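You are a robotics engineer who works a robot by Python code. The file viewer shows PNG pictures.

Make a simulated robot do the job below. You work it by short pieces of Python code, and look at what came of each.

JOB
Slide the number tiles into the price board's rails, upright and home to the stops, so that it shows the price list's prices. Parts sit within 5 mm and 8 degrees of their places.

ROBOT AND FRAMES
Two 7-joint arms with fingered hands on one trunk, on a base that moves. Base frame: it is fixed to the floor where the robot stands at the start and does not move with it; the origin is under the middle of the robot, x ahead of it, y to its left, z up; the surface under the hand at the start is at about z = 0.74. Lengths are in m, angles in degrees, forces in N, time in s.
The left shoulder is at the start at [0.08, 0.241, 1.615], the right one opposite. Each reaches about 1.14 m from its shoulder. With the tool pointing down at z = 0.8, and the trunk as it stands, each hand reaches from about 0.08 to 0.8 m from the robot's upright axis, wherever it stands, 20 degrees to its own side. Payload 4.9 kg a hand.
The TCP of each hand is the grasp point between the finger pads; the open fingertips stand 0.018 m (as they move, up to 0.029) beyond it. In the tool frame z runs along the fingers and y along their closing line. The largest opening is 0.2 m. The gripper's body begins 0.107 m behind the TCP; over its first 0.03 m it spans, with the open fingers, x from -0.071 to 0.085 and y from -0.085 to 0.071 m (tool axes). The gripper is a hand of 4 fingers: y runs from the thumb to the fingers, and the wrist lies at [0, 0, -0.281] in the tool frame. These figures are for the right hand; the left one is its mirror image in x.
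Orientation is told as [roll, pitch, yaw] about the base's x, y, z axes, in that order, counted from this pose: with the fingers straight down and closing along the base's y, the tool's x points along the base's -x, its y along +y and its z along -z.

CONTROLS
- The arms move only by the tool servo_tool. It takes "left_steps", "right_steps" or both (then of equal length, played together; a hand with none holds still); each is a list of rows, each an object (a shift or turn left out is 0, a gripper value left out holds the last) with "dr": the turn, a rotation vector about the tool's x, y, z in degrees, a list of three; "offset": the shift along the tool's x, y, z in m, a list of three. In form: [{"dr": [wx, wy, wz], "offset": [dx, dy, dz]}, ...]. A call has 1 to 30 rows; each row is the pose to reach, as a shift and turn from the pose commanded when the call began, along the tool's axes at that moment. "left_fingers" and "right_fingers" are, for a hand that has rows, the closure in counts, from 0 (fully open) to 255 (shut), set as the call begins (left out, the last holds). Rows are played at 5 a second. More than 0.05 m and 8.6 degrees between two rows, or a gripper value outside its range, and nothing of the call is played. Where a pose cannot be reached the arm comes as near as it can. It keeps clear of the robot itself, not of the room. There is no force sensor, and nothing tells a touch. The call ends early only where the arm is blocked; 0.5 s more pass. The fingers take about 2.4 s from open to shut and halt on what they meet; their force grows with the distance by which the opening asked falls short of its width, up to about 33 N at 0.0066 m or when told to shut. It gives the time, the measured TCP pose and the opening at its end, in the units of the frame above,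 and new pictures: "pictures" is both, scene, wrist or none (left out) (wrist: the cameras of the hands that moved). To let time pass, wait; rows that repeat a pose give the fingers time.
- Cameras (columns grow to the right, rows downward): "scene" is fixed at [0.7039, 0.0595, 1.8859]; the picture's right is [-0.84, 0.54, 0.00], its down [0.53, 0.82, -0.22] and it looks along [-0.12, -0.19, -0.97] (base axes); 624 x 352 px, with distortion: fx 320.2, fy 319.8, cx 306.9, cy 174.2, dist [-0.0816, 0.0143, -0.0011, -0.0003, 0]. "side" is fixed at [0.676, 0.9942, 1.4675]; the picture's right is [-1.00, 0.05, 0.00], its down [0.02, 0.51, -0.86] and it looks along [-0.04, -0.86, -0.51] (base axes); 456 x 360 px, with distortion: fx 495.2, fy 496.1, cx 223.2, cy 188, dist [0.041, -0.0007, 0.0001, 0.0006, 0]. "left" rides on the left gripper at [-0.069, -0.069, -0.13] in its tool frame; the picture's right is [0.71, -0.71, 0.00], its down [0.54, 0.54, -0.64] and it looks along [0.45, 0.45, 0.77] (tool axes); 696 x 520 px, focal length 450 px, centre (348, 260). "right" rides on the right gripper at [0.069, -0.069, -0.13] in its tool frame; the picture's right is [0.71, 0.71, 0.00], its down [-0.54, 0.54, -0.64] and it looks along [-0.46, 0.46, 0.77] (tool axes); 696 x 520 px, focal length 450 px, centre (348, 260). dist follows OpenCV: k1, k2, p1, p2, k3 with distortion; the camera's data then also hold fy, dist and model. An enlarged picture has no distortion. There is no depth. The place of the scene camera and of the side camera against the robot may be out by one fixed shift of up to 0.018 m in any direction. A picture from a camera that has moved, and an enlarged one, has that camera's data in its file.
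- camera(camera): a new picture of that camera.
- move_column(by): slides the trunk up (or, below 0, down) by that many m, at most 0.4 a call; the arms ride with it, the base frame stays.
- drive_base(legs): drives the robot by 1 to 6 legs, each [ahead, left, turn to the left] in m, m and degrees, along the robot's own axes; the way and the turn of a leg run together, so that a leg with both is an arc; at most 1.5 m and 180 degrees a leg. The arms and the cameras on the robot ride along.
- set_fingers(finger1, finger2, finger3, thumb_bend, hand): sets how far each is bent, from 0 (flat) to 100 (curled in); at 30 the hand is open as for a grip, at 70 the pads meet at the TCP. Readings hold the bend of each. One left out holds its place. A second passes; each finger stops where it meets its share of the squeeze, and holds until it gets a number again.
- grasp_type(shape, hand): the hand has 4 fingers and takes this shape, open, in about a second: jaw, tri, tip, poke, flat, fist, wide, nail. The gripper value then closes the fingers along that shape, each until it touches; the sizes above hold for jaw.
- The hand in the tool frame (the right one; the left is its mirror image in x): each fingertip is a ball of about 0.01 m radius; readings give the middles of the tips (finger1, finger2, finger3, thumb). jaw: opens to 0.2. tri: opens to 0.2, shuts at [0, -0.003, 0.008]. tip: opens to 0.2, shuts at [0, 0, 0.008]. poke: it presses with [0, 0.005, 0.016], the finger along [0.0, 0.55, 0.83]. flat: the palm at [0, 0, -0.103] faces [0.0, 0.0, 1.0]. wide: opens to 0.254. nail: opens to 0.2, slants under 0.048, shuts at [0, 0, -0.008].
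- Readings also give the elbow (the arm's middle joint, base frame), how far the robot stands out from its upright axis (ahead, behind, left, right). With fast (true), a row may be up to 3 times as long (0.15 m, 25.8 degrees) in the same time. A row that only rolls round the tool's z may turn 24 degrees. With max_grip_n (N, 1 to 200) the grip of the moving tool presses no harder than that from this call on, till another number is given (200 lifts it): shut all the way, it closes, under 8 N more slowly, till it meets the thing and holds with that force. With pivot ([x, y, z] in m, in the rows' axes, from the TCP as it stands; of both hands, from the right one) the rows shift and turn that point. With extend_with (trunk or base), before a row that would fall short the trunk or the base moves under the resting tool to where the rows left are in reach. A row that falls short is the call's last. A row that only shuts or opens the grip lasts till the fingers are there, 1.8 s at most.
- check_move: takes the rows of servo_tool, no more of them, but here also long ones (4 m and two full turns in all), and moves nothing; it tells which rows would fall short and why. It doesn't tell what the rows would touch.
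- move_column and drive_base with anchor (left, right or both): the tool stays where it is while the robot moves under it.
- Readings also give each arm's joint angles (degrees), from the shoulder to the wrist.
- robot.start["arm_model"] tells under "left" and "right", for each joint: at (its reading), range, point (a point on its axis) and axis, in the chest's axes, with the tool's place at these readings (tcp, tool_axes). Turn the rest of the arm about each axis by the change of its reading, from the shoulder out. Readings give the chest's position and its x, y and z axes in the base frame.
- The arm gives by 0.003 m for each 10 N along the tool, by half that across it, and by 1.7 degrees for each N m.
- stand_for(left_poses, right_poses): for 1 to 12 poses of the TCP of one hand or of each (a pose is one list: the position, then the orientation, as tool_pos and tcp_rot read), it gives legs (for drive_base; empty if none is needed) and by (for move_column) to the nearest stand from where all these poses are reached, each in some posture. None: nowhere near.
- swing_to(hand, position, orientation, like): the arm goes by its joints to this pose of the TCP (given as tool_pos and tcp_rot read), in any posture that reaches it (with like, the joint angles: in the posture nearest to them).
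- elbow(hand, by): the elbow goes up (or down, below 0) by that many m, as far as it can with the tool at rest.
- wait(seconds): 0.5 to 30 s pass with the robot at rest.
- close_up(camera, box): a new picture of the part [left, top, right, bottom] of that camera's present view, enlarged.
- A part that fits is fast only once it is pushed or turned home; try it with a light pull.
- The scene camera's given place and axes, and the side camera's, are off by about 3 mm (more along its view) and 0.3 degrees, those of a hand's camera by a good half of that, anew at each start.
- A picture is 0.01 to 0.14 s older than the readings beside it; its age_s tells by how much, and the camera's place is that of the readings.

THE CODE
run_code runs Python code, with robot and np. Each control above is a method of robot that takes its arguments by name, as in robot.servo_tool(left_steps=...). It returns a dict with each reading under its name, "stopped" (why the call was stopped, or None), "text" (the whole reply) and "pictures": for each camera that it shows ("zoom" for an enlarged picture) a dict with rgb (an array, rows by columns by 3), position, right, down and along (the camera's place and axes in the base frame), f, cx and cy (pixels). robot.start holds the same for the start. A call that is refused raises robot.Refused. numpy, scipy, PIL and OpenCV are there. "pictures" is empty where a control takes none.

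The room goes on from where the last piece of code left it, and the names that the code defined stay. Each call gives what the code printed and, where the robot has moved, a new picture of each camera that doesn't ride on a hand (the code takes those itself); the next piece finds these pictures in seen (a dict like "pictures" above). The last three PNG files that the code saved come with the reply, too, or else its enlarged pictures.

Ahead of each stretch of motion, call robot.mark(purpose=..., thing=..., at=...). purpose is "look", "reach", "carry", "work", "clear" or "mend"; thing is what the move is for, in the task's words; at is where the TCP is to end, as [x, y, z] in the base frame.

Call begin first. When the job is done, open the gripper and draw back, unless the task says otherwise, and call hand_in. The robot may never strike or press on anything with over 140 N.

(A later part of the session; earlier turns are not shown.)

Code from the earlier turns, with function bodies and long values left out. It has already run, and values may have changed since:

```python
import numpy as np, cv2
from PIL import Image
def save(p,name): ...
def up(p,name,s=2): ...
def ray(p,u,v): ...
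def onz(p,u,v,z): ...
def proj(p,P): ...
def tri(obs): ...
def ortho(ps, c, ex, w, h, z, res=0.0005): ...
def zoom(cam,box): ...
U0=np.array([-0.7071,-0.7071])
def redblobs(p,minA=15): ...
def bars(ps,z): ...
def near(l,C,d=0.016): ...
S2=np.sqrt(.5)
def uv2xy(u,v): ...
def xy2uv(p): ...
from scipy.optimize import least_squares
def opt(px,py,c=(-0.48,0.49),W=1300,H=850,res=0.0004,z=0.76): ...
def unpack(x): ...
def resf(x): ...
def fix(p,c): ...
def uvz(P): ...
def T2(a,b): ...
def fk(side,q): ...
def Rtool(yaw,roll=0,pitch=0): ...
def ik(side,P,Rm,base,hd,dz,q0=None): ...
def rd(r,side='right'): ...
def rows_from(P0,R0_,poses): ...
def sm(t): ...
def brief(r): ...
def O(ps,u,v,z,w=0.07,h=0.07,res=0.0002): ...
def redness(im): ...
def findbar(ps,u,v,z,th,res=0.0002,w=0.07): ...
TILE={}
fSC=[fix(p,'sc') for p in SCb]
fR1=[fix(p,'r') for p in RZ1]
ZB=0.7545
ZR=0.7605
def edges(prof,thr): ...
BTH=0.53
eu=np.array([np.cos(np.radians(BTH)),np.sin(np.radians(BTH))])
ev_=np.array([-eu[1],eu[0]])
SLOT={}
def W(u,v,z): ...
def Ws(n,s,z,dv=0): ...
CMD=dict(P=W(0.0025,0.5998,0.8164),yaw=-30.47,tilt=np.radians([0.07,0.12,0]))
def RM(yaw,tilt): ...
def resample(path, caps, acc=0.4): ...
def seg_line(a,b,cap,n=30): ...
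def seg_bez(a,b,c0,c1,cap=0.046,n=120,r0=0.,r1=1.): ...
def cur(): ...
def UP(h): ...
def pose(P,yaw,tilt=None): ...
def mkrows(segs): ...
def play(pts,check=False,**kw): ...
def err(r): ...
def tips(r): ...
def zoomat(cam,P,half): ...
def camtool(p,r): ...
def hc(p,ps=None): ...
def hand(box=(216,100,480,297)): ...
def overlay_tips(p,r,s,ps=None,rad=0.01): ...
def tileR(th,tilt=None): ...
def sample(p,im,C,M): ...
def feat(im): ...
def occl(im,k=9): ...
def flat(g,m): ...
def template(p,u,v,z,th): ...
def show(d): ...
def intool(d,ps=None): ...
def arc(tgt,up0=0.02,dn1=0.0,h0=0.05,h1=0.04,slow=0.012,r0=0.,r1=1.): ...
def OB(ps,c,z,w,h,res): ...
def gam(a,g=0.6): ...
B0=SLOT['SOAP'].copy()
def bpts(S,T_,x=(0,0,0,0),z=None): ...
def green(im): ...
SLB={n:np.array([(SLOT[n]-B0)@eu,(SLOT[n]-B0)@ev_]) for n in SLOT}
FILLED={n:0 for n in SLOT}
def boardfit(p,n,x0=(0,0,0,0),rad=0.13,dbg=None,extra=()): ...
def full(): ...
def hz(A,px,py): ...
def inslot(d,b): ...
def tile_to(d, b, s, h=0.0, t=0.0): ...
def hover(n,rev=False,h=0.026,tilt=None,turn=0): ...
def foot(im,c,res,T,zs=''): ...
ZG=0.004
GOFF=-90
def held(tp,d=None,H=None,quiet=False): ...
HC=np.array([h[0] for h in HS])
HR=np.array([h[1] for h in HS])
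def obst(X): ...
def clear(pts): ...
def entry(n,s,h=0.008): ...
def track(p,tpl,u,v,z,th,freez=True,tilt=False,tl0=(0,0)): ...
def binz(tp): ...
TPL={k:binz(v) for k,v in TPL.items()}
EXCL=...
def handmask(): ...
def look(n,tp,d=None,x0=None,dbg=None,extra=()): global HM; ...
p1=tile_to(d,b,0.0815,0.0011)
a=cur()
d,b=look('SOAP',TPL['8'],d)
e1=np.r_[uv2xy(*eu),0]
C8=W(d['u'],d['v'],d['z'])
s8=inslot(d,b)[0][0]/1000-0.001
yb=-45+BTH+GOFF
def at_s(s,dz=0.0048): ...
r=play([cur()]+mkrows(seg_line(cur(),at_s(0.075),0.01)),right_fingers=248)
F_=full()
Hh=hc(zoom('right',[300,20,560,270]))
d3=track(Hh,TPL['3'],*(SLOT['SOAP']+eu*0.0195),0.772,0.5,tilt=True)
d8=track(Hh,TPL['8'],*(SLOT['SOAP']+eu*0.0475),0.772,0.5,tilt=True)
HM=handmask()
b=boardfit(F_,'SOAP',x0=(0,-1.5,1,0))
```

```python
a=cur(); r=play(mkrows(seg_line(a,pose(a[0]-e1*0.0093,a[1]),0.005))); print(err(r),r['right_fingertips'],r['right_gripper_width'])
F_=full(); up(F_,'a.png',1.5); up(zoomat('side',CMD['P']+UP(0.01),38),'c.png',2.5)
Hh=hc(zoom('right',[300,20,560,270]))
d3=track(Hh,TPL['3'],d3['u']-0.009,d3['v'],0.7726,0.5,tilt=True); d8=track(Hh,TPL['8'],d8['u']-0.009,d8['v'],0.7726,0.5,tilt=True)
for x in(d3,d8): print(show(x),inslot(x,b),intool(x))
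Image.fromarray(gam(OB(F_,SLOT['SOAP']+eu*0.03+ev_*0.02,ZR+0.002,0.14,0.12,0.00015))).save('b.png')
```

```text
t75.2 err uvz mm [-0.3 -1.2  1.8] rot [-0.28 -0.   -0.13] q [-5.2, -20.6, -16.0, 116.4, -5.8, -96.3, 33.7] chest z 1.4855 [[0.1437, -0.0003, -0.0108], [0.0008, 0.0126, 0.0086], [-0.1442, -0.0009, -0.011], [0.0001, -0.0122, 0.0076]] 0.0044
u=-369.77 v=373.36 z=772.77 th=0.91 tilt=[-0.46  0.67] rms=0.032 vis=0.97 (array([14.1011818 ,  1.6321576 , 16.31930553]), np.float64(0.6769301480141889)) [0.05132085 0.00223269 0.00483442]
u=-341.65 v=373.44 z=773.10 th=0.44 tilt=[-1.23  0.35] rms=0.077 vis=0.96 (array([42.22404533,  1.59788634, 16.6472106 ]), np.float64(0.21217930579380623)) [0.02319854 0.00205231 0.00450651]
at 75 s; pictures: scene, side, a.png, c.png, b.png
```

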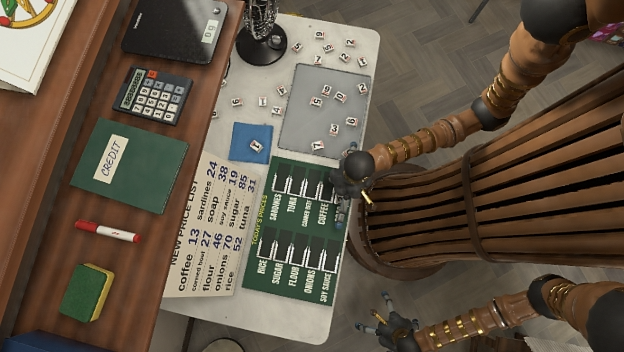

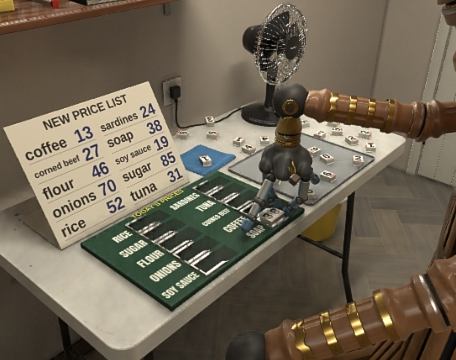

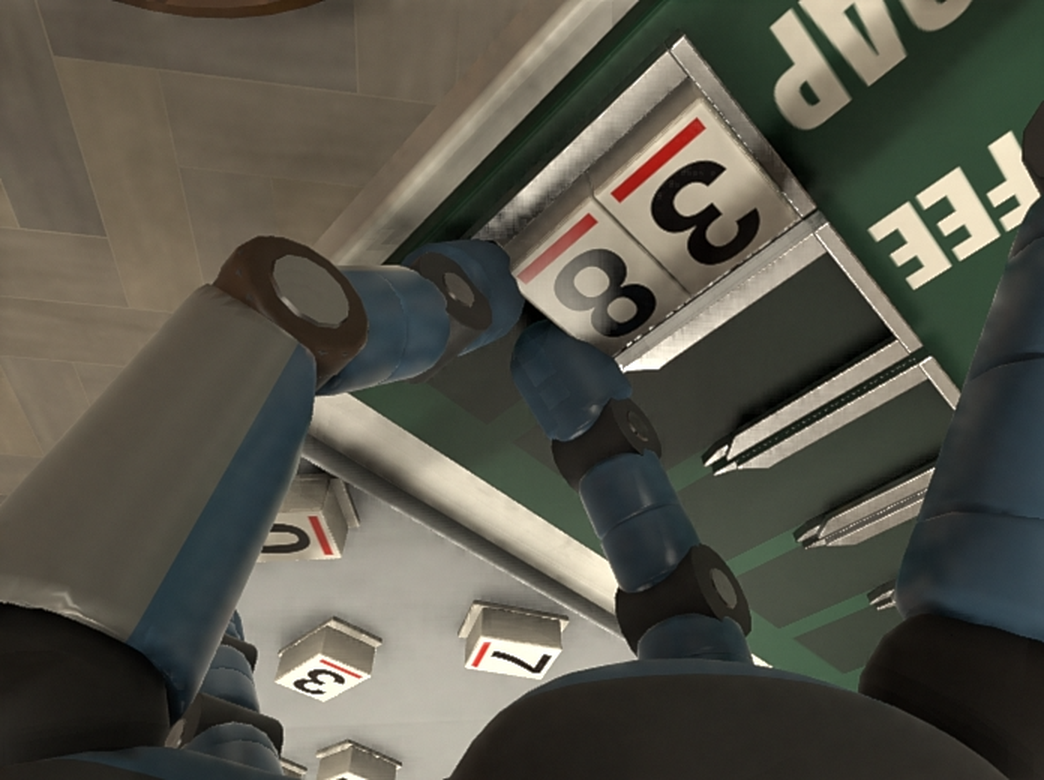

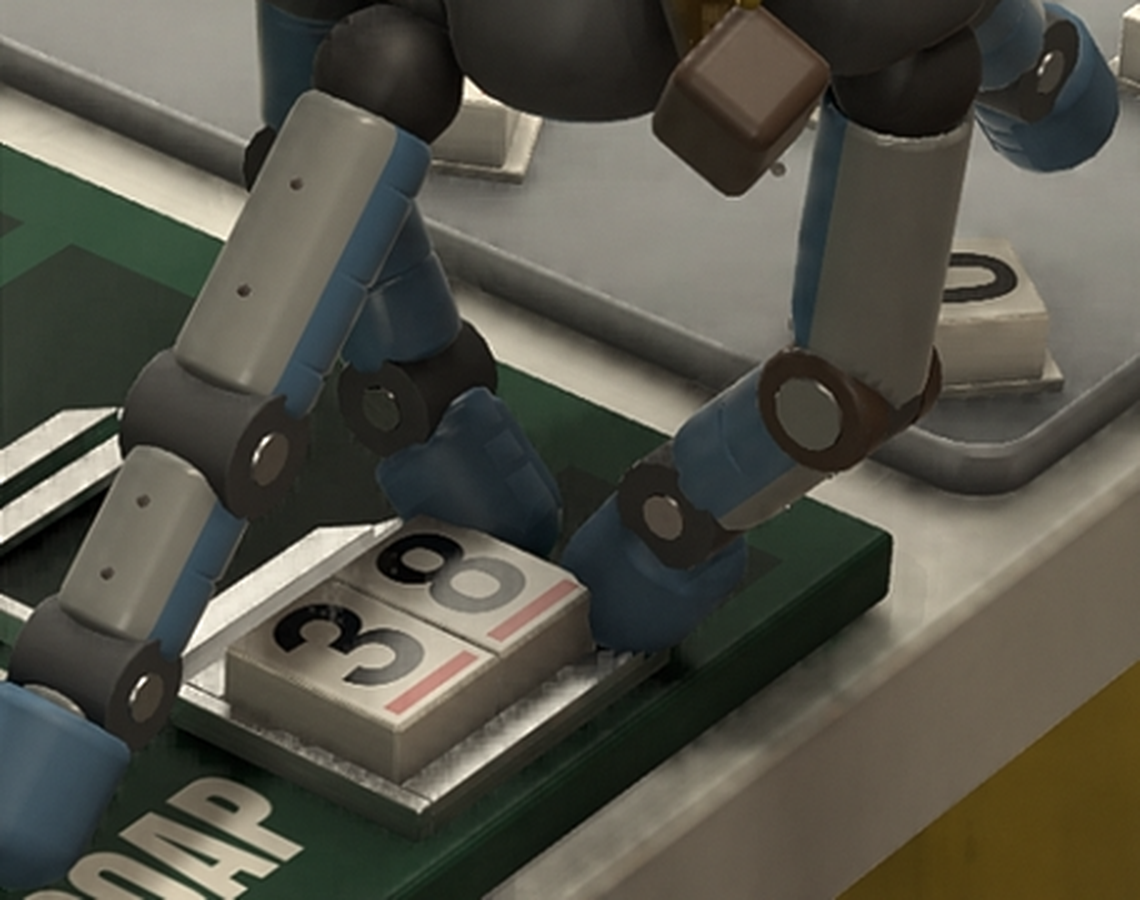

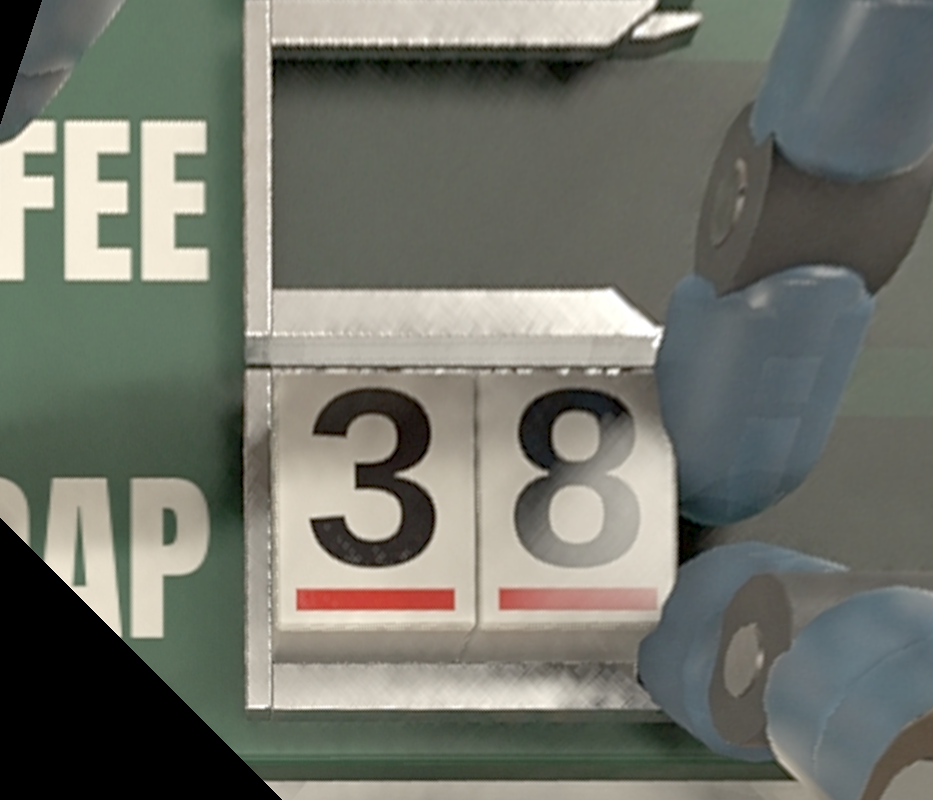

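```python
FILLED['SOAP']=2
def railfit(p,n,x0=(0.3,-1.5,1.2,-0.2),rows=None,dbg=None,sig=(2.5,2.5,1.2,0.35)):
    s0,t0=SLB[n]; c0=np.array([s0+0.07,t0]); im=cv2.GaussianBlur(np.asarray(p['rgb']).astype(np.float32),(0,0),0.6); g=np.log(im[...,0]+25); x=np.array(x0,float)
    cam=xy2uv(p['position'])-B0; cam=np.array([cam@eu,cam@ev_]); E=[]
    for k,(s,t) in SLB.items():
        if rows is not None and k not in rows: continue
        if abs(s-s0)>0.01 or abs(t-t0)>0.12: continue
        segs=[]
        if cam[0]>s-0.008: segs.append(((-0.0036,-0.023),(-0.0036,0.023),(-1,0)))
        if not FILLED[k]:
            for sg in(-1,1):
                if (cam[1]-(t+sg*0.01875))*sg>-0.004:
                    segs.append(((0.003,sg*0.01875),(0.049,sg*0.01875),(0,-sg)))
                    if cam[0]<s+0.054 or abs(cam[1]-t)>0.04 and cam[0]<s+0.08: segs.append(((0.0522,sg*0.0194),(0.0550,sg*0.0219),(0.666,-sg*0.746)))
        for a,b_,nn in segs:
            L=np.hypot(a[0]-b_[0],a[1]-b_[1])
            for f in np.linspace(0,1,max(8,int(L/0.002))): E.append((s+a[0]+(b_[0]-a[0])*f,t+a[1]+(b_[1]-a[1])*f,*nn))
    E=np.array(E); xp=np.array(x0,float); sig=np.array(sig)
    def P3(x,off=0): return bpts(E[:,0,None]+E[:,2,None]*off,E[:,1,None]+E[:,3,None]*off,(*x,c0),z=ZR)
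    for rng in (0.0034,0.0015,0.0008):
        off=np.linspace(-rng,rng,41)[None]; uv=proj(p,P3(x,off)).astype(np.float32)
        q=(np.stack([(uv[...,0]-p['cx'])/p['f']*449.7+348,(uv[...,1]-p['cy'])/p['f']*449.7+260],-1)*1.5).astype(np.float32)
        ok=(cv2.remap(HM,q[...,0],q[...,1],cv2.INTER_NEAREST)>0).all(1)&(uv[...,0]>2).all(1)&(uv[...,1]>2).all(1)&(uv[...,0]<g.shape[1]-3).all(1)&(uv[...,1]<g.shape[0]-3).all(1)
        gg=g if rng>0.003 else im[...,0]/100; pr=cv2.GaussianBlur(cv2.remap(gg,uv[...,0],uv[...,1],cv2.INTER_CUBIC),(0,0),0.0002/(2*rng/40),sigmaY=0.01); dg=-np.gradient(pr,axis=1)
        j=dg.argmax(1); ok&=(j>0)&(j<40)&(dg.max(1)/(2*rng/40)*0.001>0.12); tgt=uv[np.arange(len(E)),j][ok]
        def f(x):
            a=proj(p,P3(x,np.zeros((1,1))))[ok,0]; tn=proj(p,bpts(E[:,0]-E[:,3]*0.001,E[:,1]+E[:,2]*0.001,(*x,c0),z=ZR))[ok]-a; tn/=np.linalg.norm(tn,axis=1)[:,None]
            e=tgt-a; return (e[:,0]*tn[:,1]-e[:,1]*tn[:,0])*449.7/p['f']
        for it in range(8):
            r0=f(x); J=np.stack([(f(x+0.05*e)-r0)/0.05 for e in np.eye(4)],1); ww=1/np.sqrt(1+(r0/(3 if it<3 and rng>0.003 else 0.5))**2)/1.2
            x+=np.linalg.lstsq(np.r_[J*ww[:,None],np.diag(1/sig)],np.r_[-r0*ww,(xp-x)/sig],rcond=None)[0]
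    if dbg:
        v=cv2.resize(gam(np.asarray(p['rgb'])),None,fx=1.5,fy=1.5)
        for a in (proj(p,P3(x,np.zeros((1,1))))[ok,0]+0.5)*1.5-0.5: cv2.circle(v,(int(round(a[0])),int(round(a[1]))),1,(255,0,0),-1)
        Image.fromarray(v).save(dbg)
    o=B0+eu*c0[0]+ev_*c0[1]+x[:2]/1000; a=np.radians(BTH+x[3]); e1=np.array([np.cos(a),np.sin(a)])
    return dict(x=x,o=o-0.07*e1,e1=e1,e2=np.array([-e1[1],e1[0]]),z=ZB+x[2]/1000,th=BTH+x[3],rms=float(np.median(abs(f(x)))),n=int(ok.sum()))
HM=handmask()
for rows in (None,['COFFEE']):
    bb=railfit(F_,'SOAP',rows=rows,dbg='a.png'); print(bb['x'],bb['rms'],bb['n'],inslot(d3,bb),inslot(d8,bb))
```

```text
[ 0.46265901 -0.03520699  0.86452864  0.15883811] 0.19566884643105636 109 (array([14.38632312,  0.38656987, 17.40677102]), np.float64(0.22041369213790296)) (array([42.50802091,  0.1282271 , 17.73467609]), np.float64(-0.2443371500824798))
[ 0.30697377 -0.61542032  1.46446278 -0.03094392] 0.1294813418581421 47 (array([14.54608079,  0.78119301, 16.80683688]), np.float64(0.4101957246991197)) (array([42.66848002,  0.61599959, 17.13474195]), np.float64(-0.054555117521263075))
at 75 s; pictures: a.png
```

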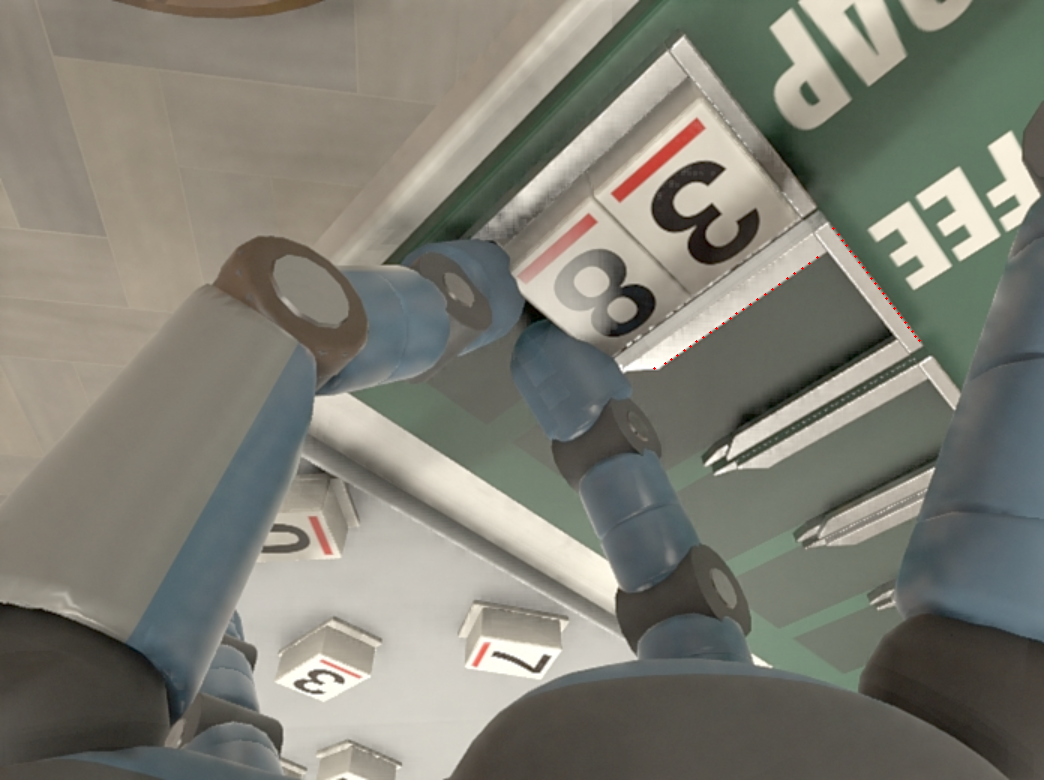

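```python
za=fix(zoom('scene',[130,280,258,352]),'sc'); zb=fix(zoom('side',[0,260,126,360]),'sd')
Image.fromarray(gam(cv2.resize(za['rgb'],None,fx=2,fy=2))).save('a.png'); Image.fromarray(gam(cv2.resize(zb['rgb'],None,fx=2,fy=2),0.45)).save('b.png')
zc=fix(zoom('side',[155,65,235,145]),'sd'); Image.fromarray(gam(cv2.resize(zc['rgb'],None,fx=2.5,fy=2.5),0.7)).save('c.png')
```

```text
at 75 s; pictures: a.png, b.png, c.png
```

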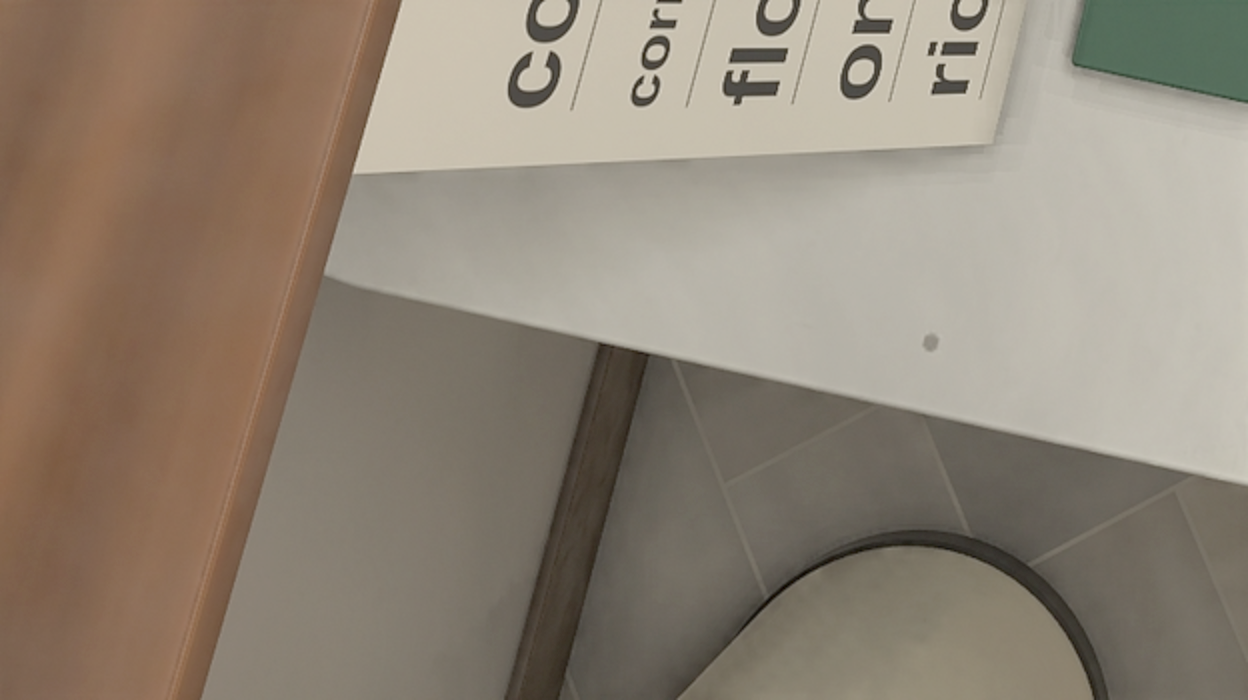

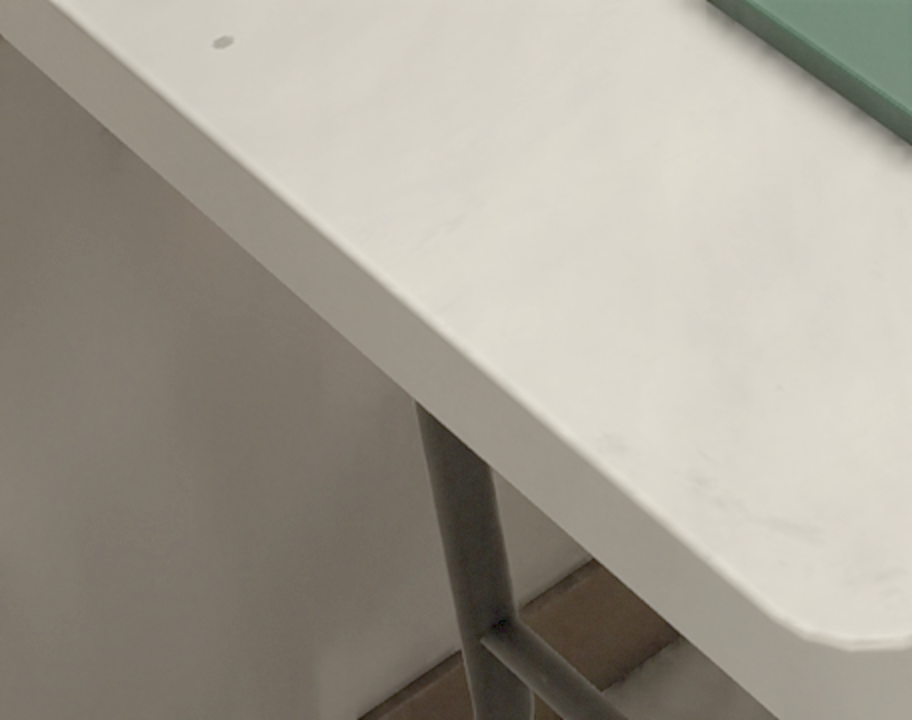

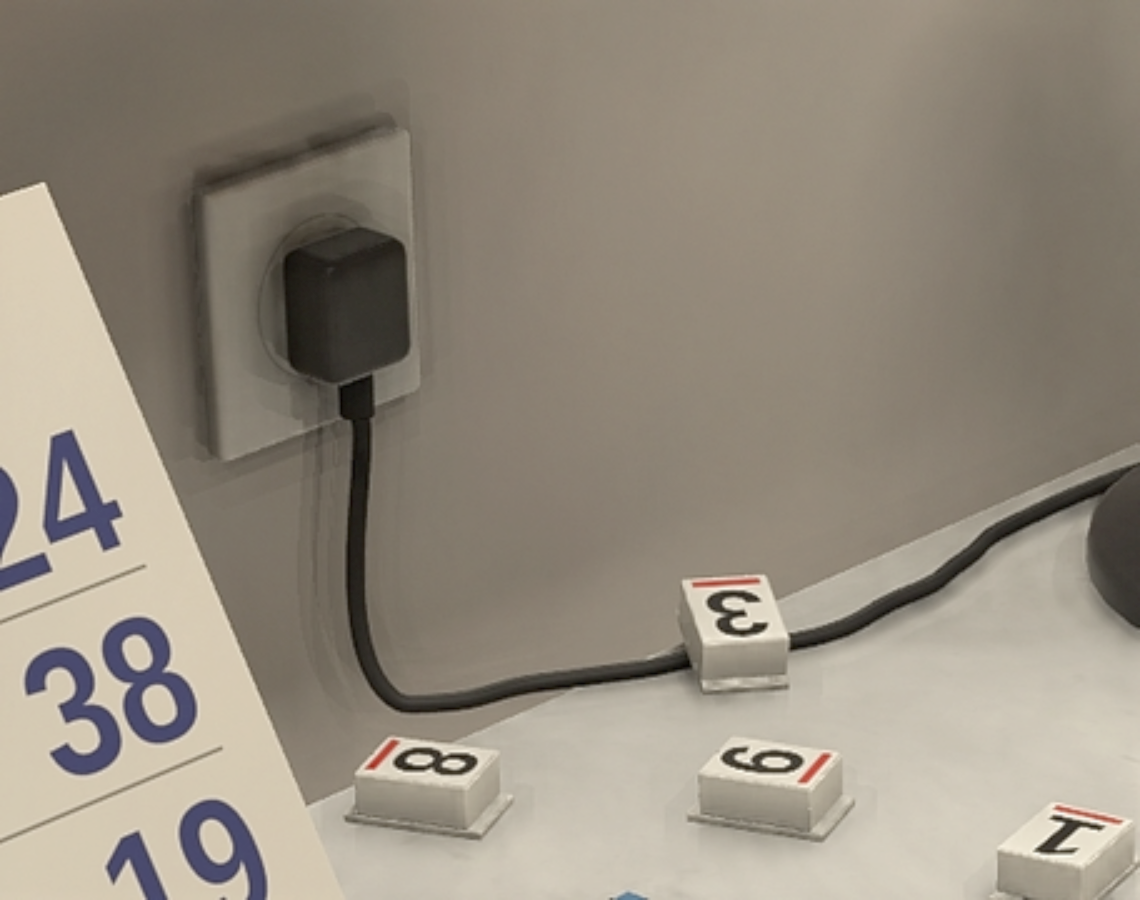

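```python
print('foot',[uvz(onz(za,x/2,y/2,0)) for x,y in [(648,355),(562,698)]],[uvz(onz(zb,x/2,y/2,0)) for x,y in [(678,642),(610,688)]])
for zz in (0.07,0.09,0.11): print(zz,uvz(onz(za,598/2,346/2,zz)),uvz(onz(za,504/2,698/2,zz)),uvz(onz(zb,594/2,558/2,zz)),uvz(onz(zb,360/2,718/2,zz)))
def onv(p,x,y,v):
    o,dd=ray(p,x,y); vo=xy2uv(o)[1]; vd=xy2uv(dd)[1]; return o+dd*(v-vo)/vd
for vv in (1.03,1.05): print(vv,[uvz(onv(zc,x/2.5,y/2.5,vv)) for x,y in [(203,195),(408,130),(224,460),(420,390)]], 'plug',[uvz(onv(zc,x/2.5,y/2.5,vv-0.025)) for x,y in [(330,268),(407,245),(335,383),(410,355),(410,705)]])
def boardcheck(name='a.png'):
    sc=[fix(zoom('scene',[x,y,x+104,y+58]),'sc') for x in (220,285) for y in range(130,300,48)]
    Image.fromarray(ortho(sc,uv2xy(-0.48,0.49),U0,0.52,0.34,ZB+0.0163,0.0005)).save(name); return sc
zd=fix(zoom('side',[190,95,266,155]),'sd')
print(show(track(zd,TPL['3'],-0.012,0.93,0.762,145,tilt=True,tl0=(-10,0))))
Image.fromarray(np.hstack([gam(O(p,-0.01,0.925,0.762,0.12,0.12,0.0002)) for p in (zd,fR1)])).save('b.png')
```

```text
foot [array([-1.0758,  0.9886,  0.    ]), array([-1.2732,  0.9845,  0.    ])] [array([-0.5726,  0.9884,  0.    ]), array([-0.6132,  0.9893,  0.    ])]
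0.07 [-1.0577  0.9998  0.07  ] [-1.2534  0.9982  0.07  ] [-0.5992  1.0062  0.07  ] [-0.7318  1.0047  0.07  ]
0.09 [-1.0521  0.9938  0.09  ] [-1.2456  0.9922  0.09  ] [-0.6078  0.9885  0.09  ] [-0.7384  0.987   0.09  ]
0.11 [-1.0465  0.9878  0.11  ] [-1.2379  0.9863  0.11  ] [-0.6163  0.9708  0.11  ] [-0.7451  0.9694  0.11  ]
1.03 [array([-0.1226,  1.03  ,  0.8971]), array([-0.0373,  1.03  ,  0.8963]), array([-0.1212,  1.03  ,  0.8117]), array([-0.0373,  1.03  ,  0.8108])] plug [array([-0.0953,  1.005 ,  0.8729]), array([-0.0631,  1.005 ,  0.8717]), array([-0.0958,  1.005 ,  0.8361]), array([-0.064 ,  1.005 ,  0.8363]), array([-0.0711,  1.005 ,  0.7199])]
1.05 [array([-0.1055,  1.05  ,  0.8881]), array([-0.0188,  1.05  ,  0.8873]), array([-0.104 ,  1.05  ,  0.8013]), array([-0.0188,  1.05  ,  0.8004])] plug [array([-0.0774,  1.025 ,  0.8633]), array([-0.0446,  1.025 ,  0.8621]), array([-0.0779,  1.025 ,  0.8259]), array([-0.0455,  1.025 ,  0.8261]), array([-0.0528,  1.025 ,  0.7079])]
u=-34.64 v=910.88 z=778.43 th=164.34 tilt=[-4.52 -9.57] rms=0.534 vis=0.97
at 75 s; pictures: b.png
```

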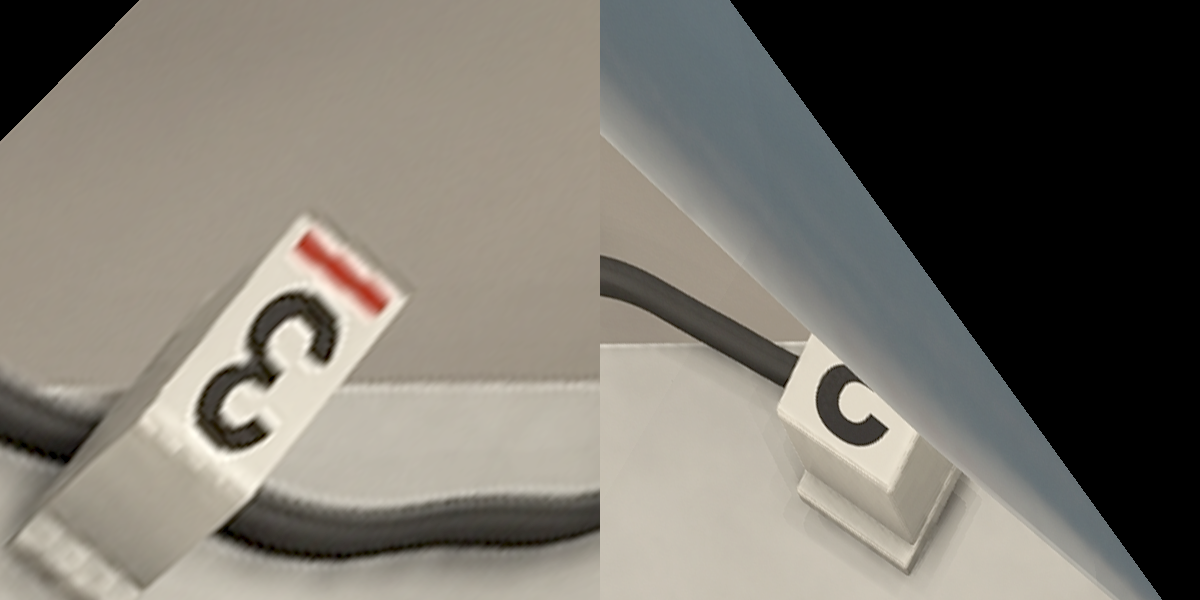

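```python
WALL=0.997
def template2(ps,u,v,z,th):
    best=max(ps,key=lambda p:min(*proj(p,W(u,v,z)),p['rgb'].shape[1]-proj(p,W(u,v,z))[0],p['rgb'].shape[0]-proj(p,W(u,v,z))[1]))
    big=dict(best); k=4; big['rgb']=cv2.resize(np.asarray(best['rgb']),None,fx=k,fy=k,interpolation=cv2.INTER_CUBIC); big['f']=best['f']*k; big['cx']=(best['cx']+0.5)*k-0.5; big['cy']=(best['cy']+0.5)*k-0.5
    g,m=template(big,u,v,z,th); m=np.ones_like(m); m[:4]=m[-4:]=False; m[:,:4]=m[:,-4:]=False
    g,m,B=binz((g,m)); return (g,m,np.clip((B-0.5)*1.6+0.5,0,1).astype(np.float32))
ST={}
for dg,n in {'0':'0a','1':'1c','2':'2b','3':'3b','4':'4b','5':'5b','6':'6a','7':'7b','8':'8a','9':'9a'}.items():
    t=TILE[n]; f=findbar(fSC,t['u'],t['v'],t['z'],t['th']); ST[dg]=template2(fSC,*f['c'],t['z'],f['th'])
Image.fromarray((np.hstack([ST[k][2]*ST[k][1] for k in ST])*255).astype(np.uint8)).save('a.png')
for k,dd in (('3',d3),('8',d8)):
    print(show(dd)); print(show(track(Hh,ST[k],dd['u'],dd['v'],dd['z'],dd['th'],tilt=True)))
```

```text
u=-369.77 v=373.36 z=772.77 th=0.91 tilt=[-0.46  0.67] rms=0.032 vis=0.97
u=-369.81 v=372.96 z=773.66 th=0.51 tilt=[-0.74 -0.2 ] rms=0.060 vis=0.91
u=-341.65 v=373.44 z=773.10 th=0.44 tilt=[-1.23  0.35] rms=0.077 vis=0.96
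u=-342.00 v=373.26 z=773.70 th=0.76 tilt=[-0.73  0.68] rms=0.095 vis=0.90
at 75 s; pictures: a.png
```

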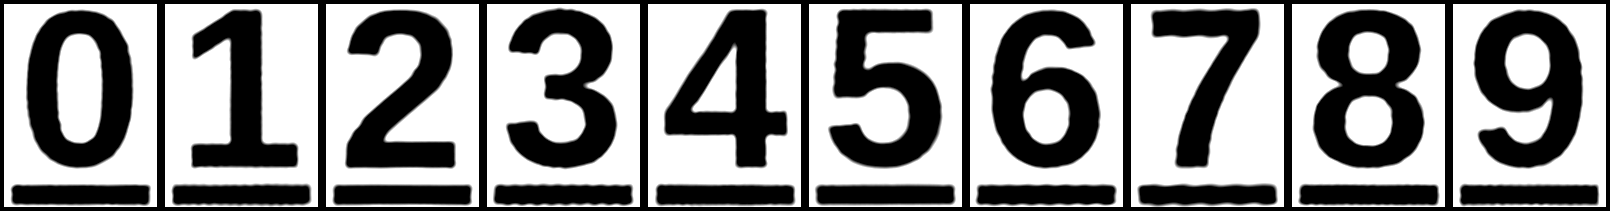

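```python
def rescale(t,k):
    H_,W_=t[2].shape; M=cv2.getRotationMatrix2D(((W_-1)/2,(H_-1)/2),0,k); return (t[0],t[1],cv2.warpAffine(t[2],M,(W_,H_),borderMode=cv2.BORDER_REPLICATE))
for k in ST:
    if k not in TPL: TPL[k]=rescale(ST[k],1.0055)
FLAT=17.1
LOOSE=set(TILE)-{'3a','8a'}; ONB={'SOAP':[0.014,0.042]}
TILE['3c']=dict(u=-0.014,v=0.918,th=145.,z=0.762); LOOSE.add('3c')
def boxes(skip=()):
    B={}
    for n in LOOSE:
        if n not in skip: t=TILE[n]; B[n]=(t['u'],t['v'],t['th'],0.014,0.019,t['z']+(0.005 if n=='3c' else 0))
    for n,ss in ONB.items():
        for i,s in enumerate(ss): p=SLOT[n]+eu*s; B[f'{n}{i}']=(p[0],p[1],BTH,0.014,0.018,ZB+0.0165)
    for n in SLOT:
        for sg in(-1,1): p=SLOT[n]+eu*0.031+ev_*sg*0.0222; B[f'rail {n}{sg}']=(p[0],p[1],BTH,0.035,0.0035,ZR)
        p=SLOT[n]-eu*0.0018; B['stop '+n]=(p[0],p[1],BTH,0.0018,0.0257,ZR)
    B['board']=(-0.496,0.4945,BTH,0.236,0.155,ZB)
    B['rimL']=(-0.2245,0.496,0.3,0.0025,0.149,0.751); B['rimR']=(0.1315,0.498,0.3,0.0025,0.149,0.751); B['rimT']=(-0.047,0.6438,0.3,0.18,0.0025,0.751); B['rimB']=(-0.045,0.3495,0.3,0.18,0.0025,0.751)
    B['cloth']=(-0.231,0.737,5,0.076,0.076,0.748)
    return B
def small(pts,w,hold=False,skip=(),start=None,lim=0.004):
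    S=[((0,-w,0.008),0.011,'th'),((0,-w-0.003,-0.003),0.013,'th2'),((0,w,0.008),0.011,'f2'),((0,w+0.008,-0.001),0.013,'f2b'),((0,w+0.018,-0.012),0.012,'f2c')]
    for s in(-1,1):
        S.append(((s*0.143,0,-0.012),0.013,'idle'))
        if hold: S+=[((s*0.115,0,0.0065),0.012,'idle low'),((s*0.13,0,-0.001),0.012,'idle mid')]
    if hold: S+=[((x,y,0.014),0.005,'tile') for x in(-.017,.017) for y in(-.017,.017)]
    C=np.array([s[0] for s in S]); R_=np.array([s[1] for s in S]); B=boxes(skip); res={}; pts=[start or cur()]+list(pts)
    for i in range(1,len(pts)):
        for f in (0.25,0.5,0.75,1):
            P,y,t=[pts[i-1][k]+(pts[i][k]-pts[i-1][k])*f for k in range(3)]; X=P+C@RM(y,t).T; u,v,z=-(X[:,0]+X[:,1])*S2,(X[:,0]-X[:,1])*S2,X[:,2]
            for n,(cu,cv,th,a,b_,top) in B.items():
                c,s=np.cos(np.radians(th)),np.sin(np.radians(th)); A=np.c_[abs((u-cu)*c+(v-cv)*s)-a,abs(-(u-cu)*s+(v-cv)*c)-b_,z-top]
                dd=np.linalg.norm(np.maximum(A,0),axis=1)+np.minimum(A.max(1),0)-R_; j=dd.argmin()
                if dd[j]<min(lim,res.get(n,(9e9,))[0]/1000): res[n]=(round(float(dd[j])*1000,1),S[j][2],i)
    return res
OPEN={0:208,180:208,-180:208,-90:198,90:198}; GRIP={0:223,180:223,-180:223,-90:213,90:213}
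def wof(c): return 0.1*(1-c/255)+0.01
def grasp_pose(T,goff,turn=0,off=0.0,h=0.0,tilt=None):
    y=-45+T['th']+goff+turn; P=W(T['u'],T['v'],T['z']+ZG+h)+Rtool(y)@np.array([off,0,0]); return pose(P,y,tilt)
def pickcheck(n,goff,off=0.0,cnt=None,turn=0):
    g=grasp_pose(TILE[n],goff,turn,off); top=(g[0]+UP(0.03),g[1],g[2]); X=g[0]+HC@RM(g[1],g[2]).T
    big={k:round(float((dd-HR).min()),3) for k,dd in obst(X).items() if (dd-HR).min()<0.03}
    return small([g],wof(cnt or OPEN[goff]),skip=(n,),start=top,lim=0.006),big
for n in sorted(LOOSE):
    print(n,round(TILE[n]['th']),'A',pickcheck(n,0)); print('       B',pickcheck(n,-90)); print('       B+',pickcheck(n,90))
```

```text
0a -19 A ({}, {})
       B ({'9a': (-6.5, 'f2b', 1)}, {})
       B+ ({'9a': (-1.5, 'th2', 1)}, {})
0b -130 A ({'rimL': (0.1, 'th', 1), 'rimB': (-2.4, 'th', 1)}, {})
       B ({'rimL': (-4.7, 'th', 1), 'rimB': (-2.0, 'f2', 1)}, {})
       B+ ({'rimL': (-4.7, 'f2', 1), 'rimB': (-2.0, 'th', 1)}, {})
1a 154 A ({'cloth': (-2.9, 'th', 1)}, {})
       B ({'cloth': (-2.9, 'th', 1)}, {'sign': -0.044})
       B+ ({'cloth': (-2.9, 'th', 1)}, {'sign': -0.044})
1b 104 A ({}, {'fanbase': 0.001})
       B ({}, {})
       B+ ({}, {})
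1c 123 A ({}, {})
       B ({}, {})
       B+ ({}, {})
2a -60 A ({'rimB': (-6.2, 'th', 1)}, {})
       B ({'rimB': (-3.1, 'th', 1)}, {})
       B+ ({'rimB': (-3.1, 'f2', 1)}, {})
2b -30 A ({'9b': (3.0, 'idle', 1)}, {})
       B ({'5b': (3.2, 'f2b', 1)}, {})
       B+ ({}, {})
2c 8 A ({}, {})
       B ({}, {})
       B+ ({}, {})
3b -91 A ({'0a': (3.0, 'idle', 1)}, {})
       B ({}, {})
       B+ ({}, {})
3c 145 A ({}, {'wall': -0.055})
       B ({}, {'wall': -0.019, 'fanbase': -0.001})
       B+ ({}, {'wall': -0.019, 'fanbase': -0.001})
4a -1 A ({'6b': (3.0, 'idle', 1)}, {})
       B ({'rimT': (-9.7, 'th', 1), '1b': (-2.1, 'f2b', 1)}, {})
       B+ ({'rimT': (-9.7, 'f2', 1), '1b': (0.9, 'th2', 1)}, {})
4b 133 A ({'rimT': (-2.1, 'f2b', 1)}, {'fanbase': -0.009, 'cage': 0.008})
       B ({'rimT': (-2.8, 'f2', 1)}, {'cage': -0.005})
       B+ ({'rimT': (-2.8, 'th', 1)}, {'cage': 0.008})
5a 175 A ({'9a': (-2.6, 'f2b', 1)}, {})
       B ({}, {})
       B+ ({}, {})
5b 35 A ({'9b': (5.2, 'th2', 1)}, {})
       B ({}, {})
       B+ ({}, {'cage': 0.018})
5c -117 A ({}, {'fanbase': -0.014, 'cage': -0.068})
       B ({}, {'fanbase': -0.014, 'cage': -0.068})
       B+ ({}, {'fanbase': 0.001, 'cage': -0.068})
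6a 0 A ({}, {})
       B ({'rimB': (-2.8, 'th', 1), '2a': (3.1, 'idle', 1), '0b': (3.5, 'idle', 1)}, {})
       B+ ({'rimB': (-2.8, 'f2', 1), '2a': (3.1, 'idle', 1), '0b': (3.5, 'idle', 1)}, {})
6b 21 A ({}, {'wall': 0.012, 'cage': 0.022})
       B ({}, {})
       B+ ({}, {})
7a 28 A ({'rimL': (-2.7, 'f2', 1)}, {})
       B ({}, {})
       B+ ({}, {})
7b -86 A ({}, {'cage': 0.02})
       B ({'rimR': (-8.6, 'th', 1)}, {'fanbase': 0.001, 'cage': 0.02})
       B+ ({'rimR': (-8.6, 'f2', 1)}, {'fanbase': 0.001, 'cage': 0.02})
8b 205 A ({}, {'wall': -0.061})
       B ({}, {'wall': -0.043})
       B+ ({}, {'wall': 0.01})
9a -99 A ({'0a': (-2.2, 'th2', 1)}, {})
       B ({'5a': (-1.0, 'th2', 1)}, {})
       B+ ({'5a': (-6.1, 'f2b', 1)}, {})
9b 5 A ({'2c': (4.1, 'idle', 1)}, {'fanbase': 0.002, 'cage': 0.029})
       B ({'7b': (4.3, 'idle', 1)}, {'cage': 0.029})
       B+ ({'7b': (4.3, 'idle', 1)}, {'cage': 0.029})
at 75 s; pictures: none, as the robot has not moved
```

```python
za=fix(zoom('scene',[215,0,330,65]),'sc'); zb=fix(zoom('side',[225,0,335,130]),'sd')
def ring(p,im,s,c,nang,rad,offs):
    n=np.r_[uv2xy(np.sin(np.radians(nang)),-np.cos(np.radians(nang))),0]; a=np.cross([0,0,1],n)
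    for o,r_ in offs:
        for t in np.linspace(0,2*np.pi,90):
            q=proj(p,W(*c)+n*o+rad*r_*(a*np.cos(t)+np.array([0,0,1])*np.sin(t)))*s; cv2.circle(im,(int(q[0]),int(q[1])),2,(255,0,0) if o==0 else (0,255,0),-1)
    return im
def drawfan(c,nang,rad):
    for p,s,nm in ((za,2,'a.png'),(zb,2.5,'b.png')):
        Image.fromarray(ring(p,cv2.resize(gam(p['rgb']),None,fx=s,fy=s),s,c,nang,rad,[(0,1),(0.045,0.5)])).save(nm)
drawfan((0.16,0.78,1.0),20,0.125)
```

```text
at 75 s; pictures: a.png, b.png
```

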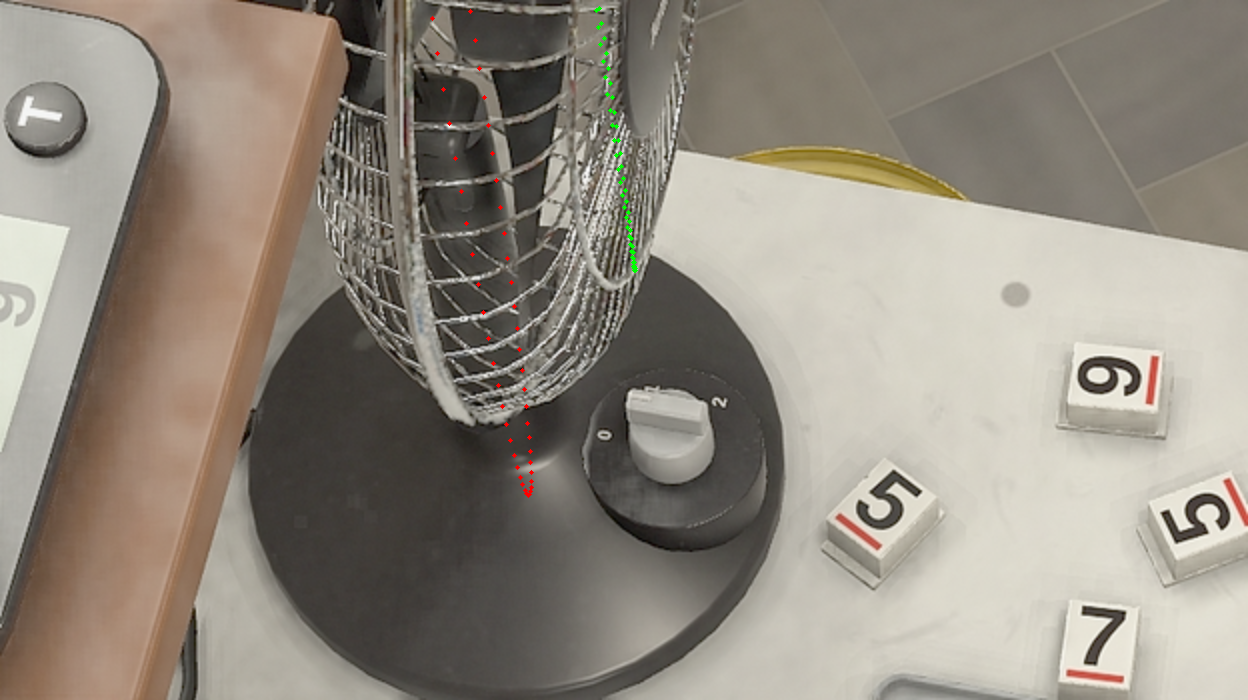

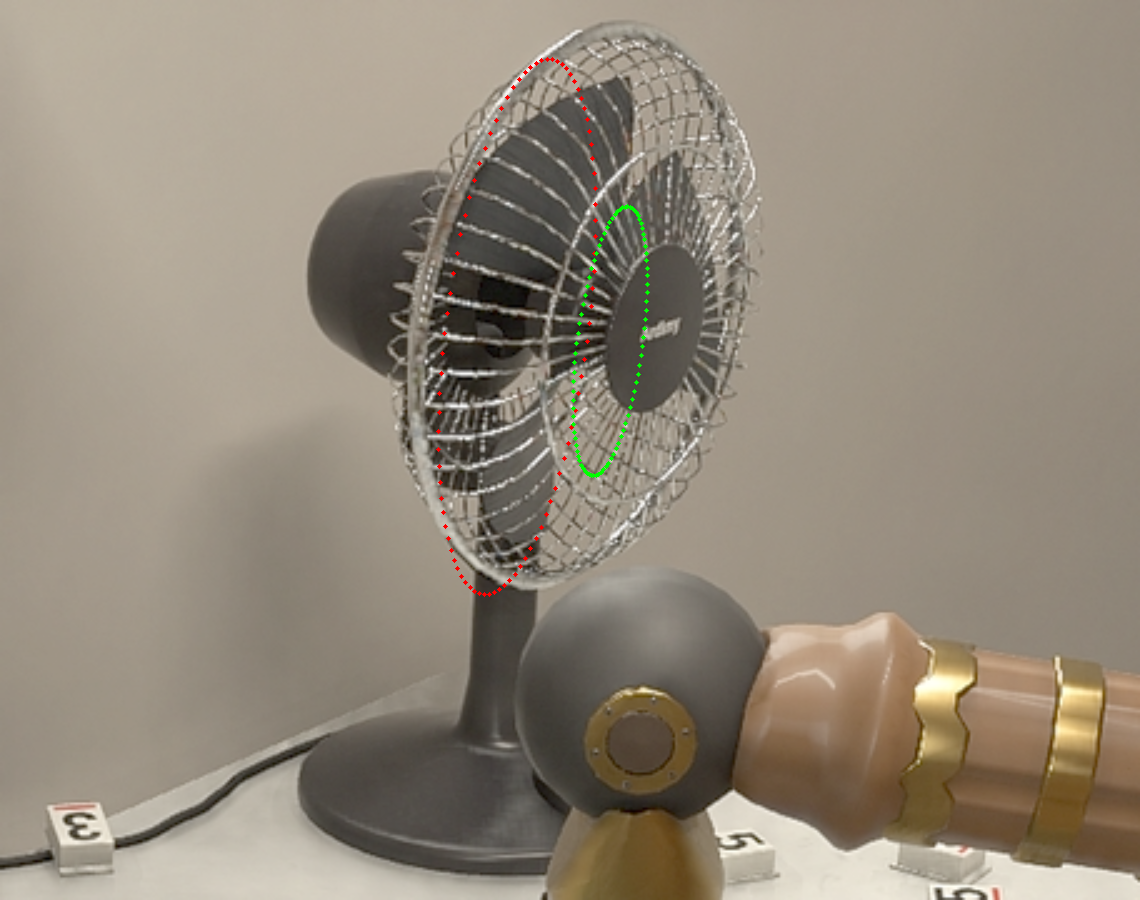

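```python
PB=[(620,25),(500,105),(440,230),(415,390),(440,520),(530,585),(640,530),(710,430),(748,250),(720,110)]; PA=[(398,10),(403,180),(420,320),(450,410),(490,420)]
def rr(x):
    n=np.r_[uv2xy(np.sin(np.radians(x[3])),-np.cos(np.radians(x[3]))),0]; a=np.cross([0,0,1],n); t=np.linspace(0,2*np.pi,1500)[:,None]
    R_=W(*x[:3])+x[4]*(a*np.cos(t)+np.array([0,0,1])*np.sin(t)); o=[]
    for p,s,L in ((za,2,PA),(zb,2.5,PB)):
        q=proj(p,R_)*s; o+=[np.linalg.norm(q-np.array(l),axis=1).min() for l in L]
    return np.r_[o,proj(zb,W(*x[:3])+n*x[5])*2.5-np.array([655,328]),(proj(za,W(*x[:3])+n*x[5])*2-np.array([655,10]))*0.3]
s=least_squares(rr,[0.18,0.78,1.0,0,0.13,0.05],x_scale=[.01,.01,.01,3,.01,.01],diff_step=1e-3); print(s.x,s.fun.round(0))
FAN=s.x; drawfan(FAN[:3],FAN[3],FAN[4])
```

```text
[ 0.19489979  0.76588843  1.00450404 -0.88125126  0.13286462  0.04007865] [ 2.  3.  2.  3.  3.  2.  4.  0.  1.  1.  1.  1.  6.  1.  8.  0.  2. -1.
 -3.]
at 75 s; pictures: a.png, b.png
```

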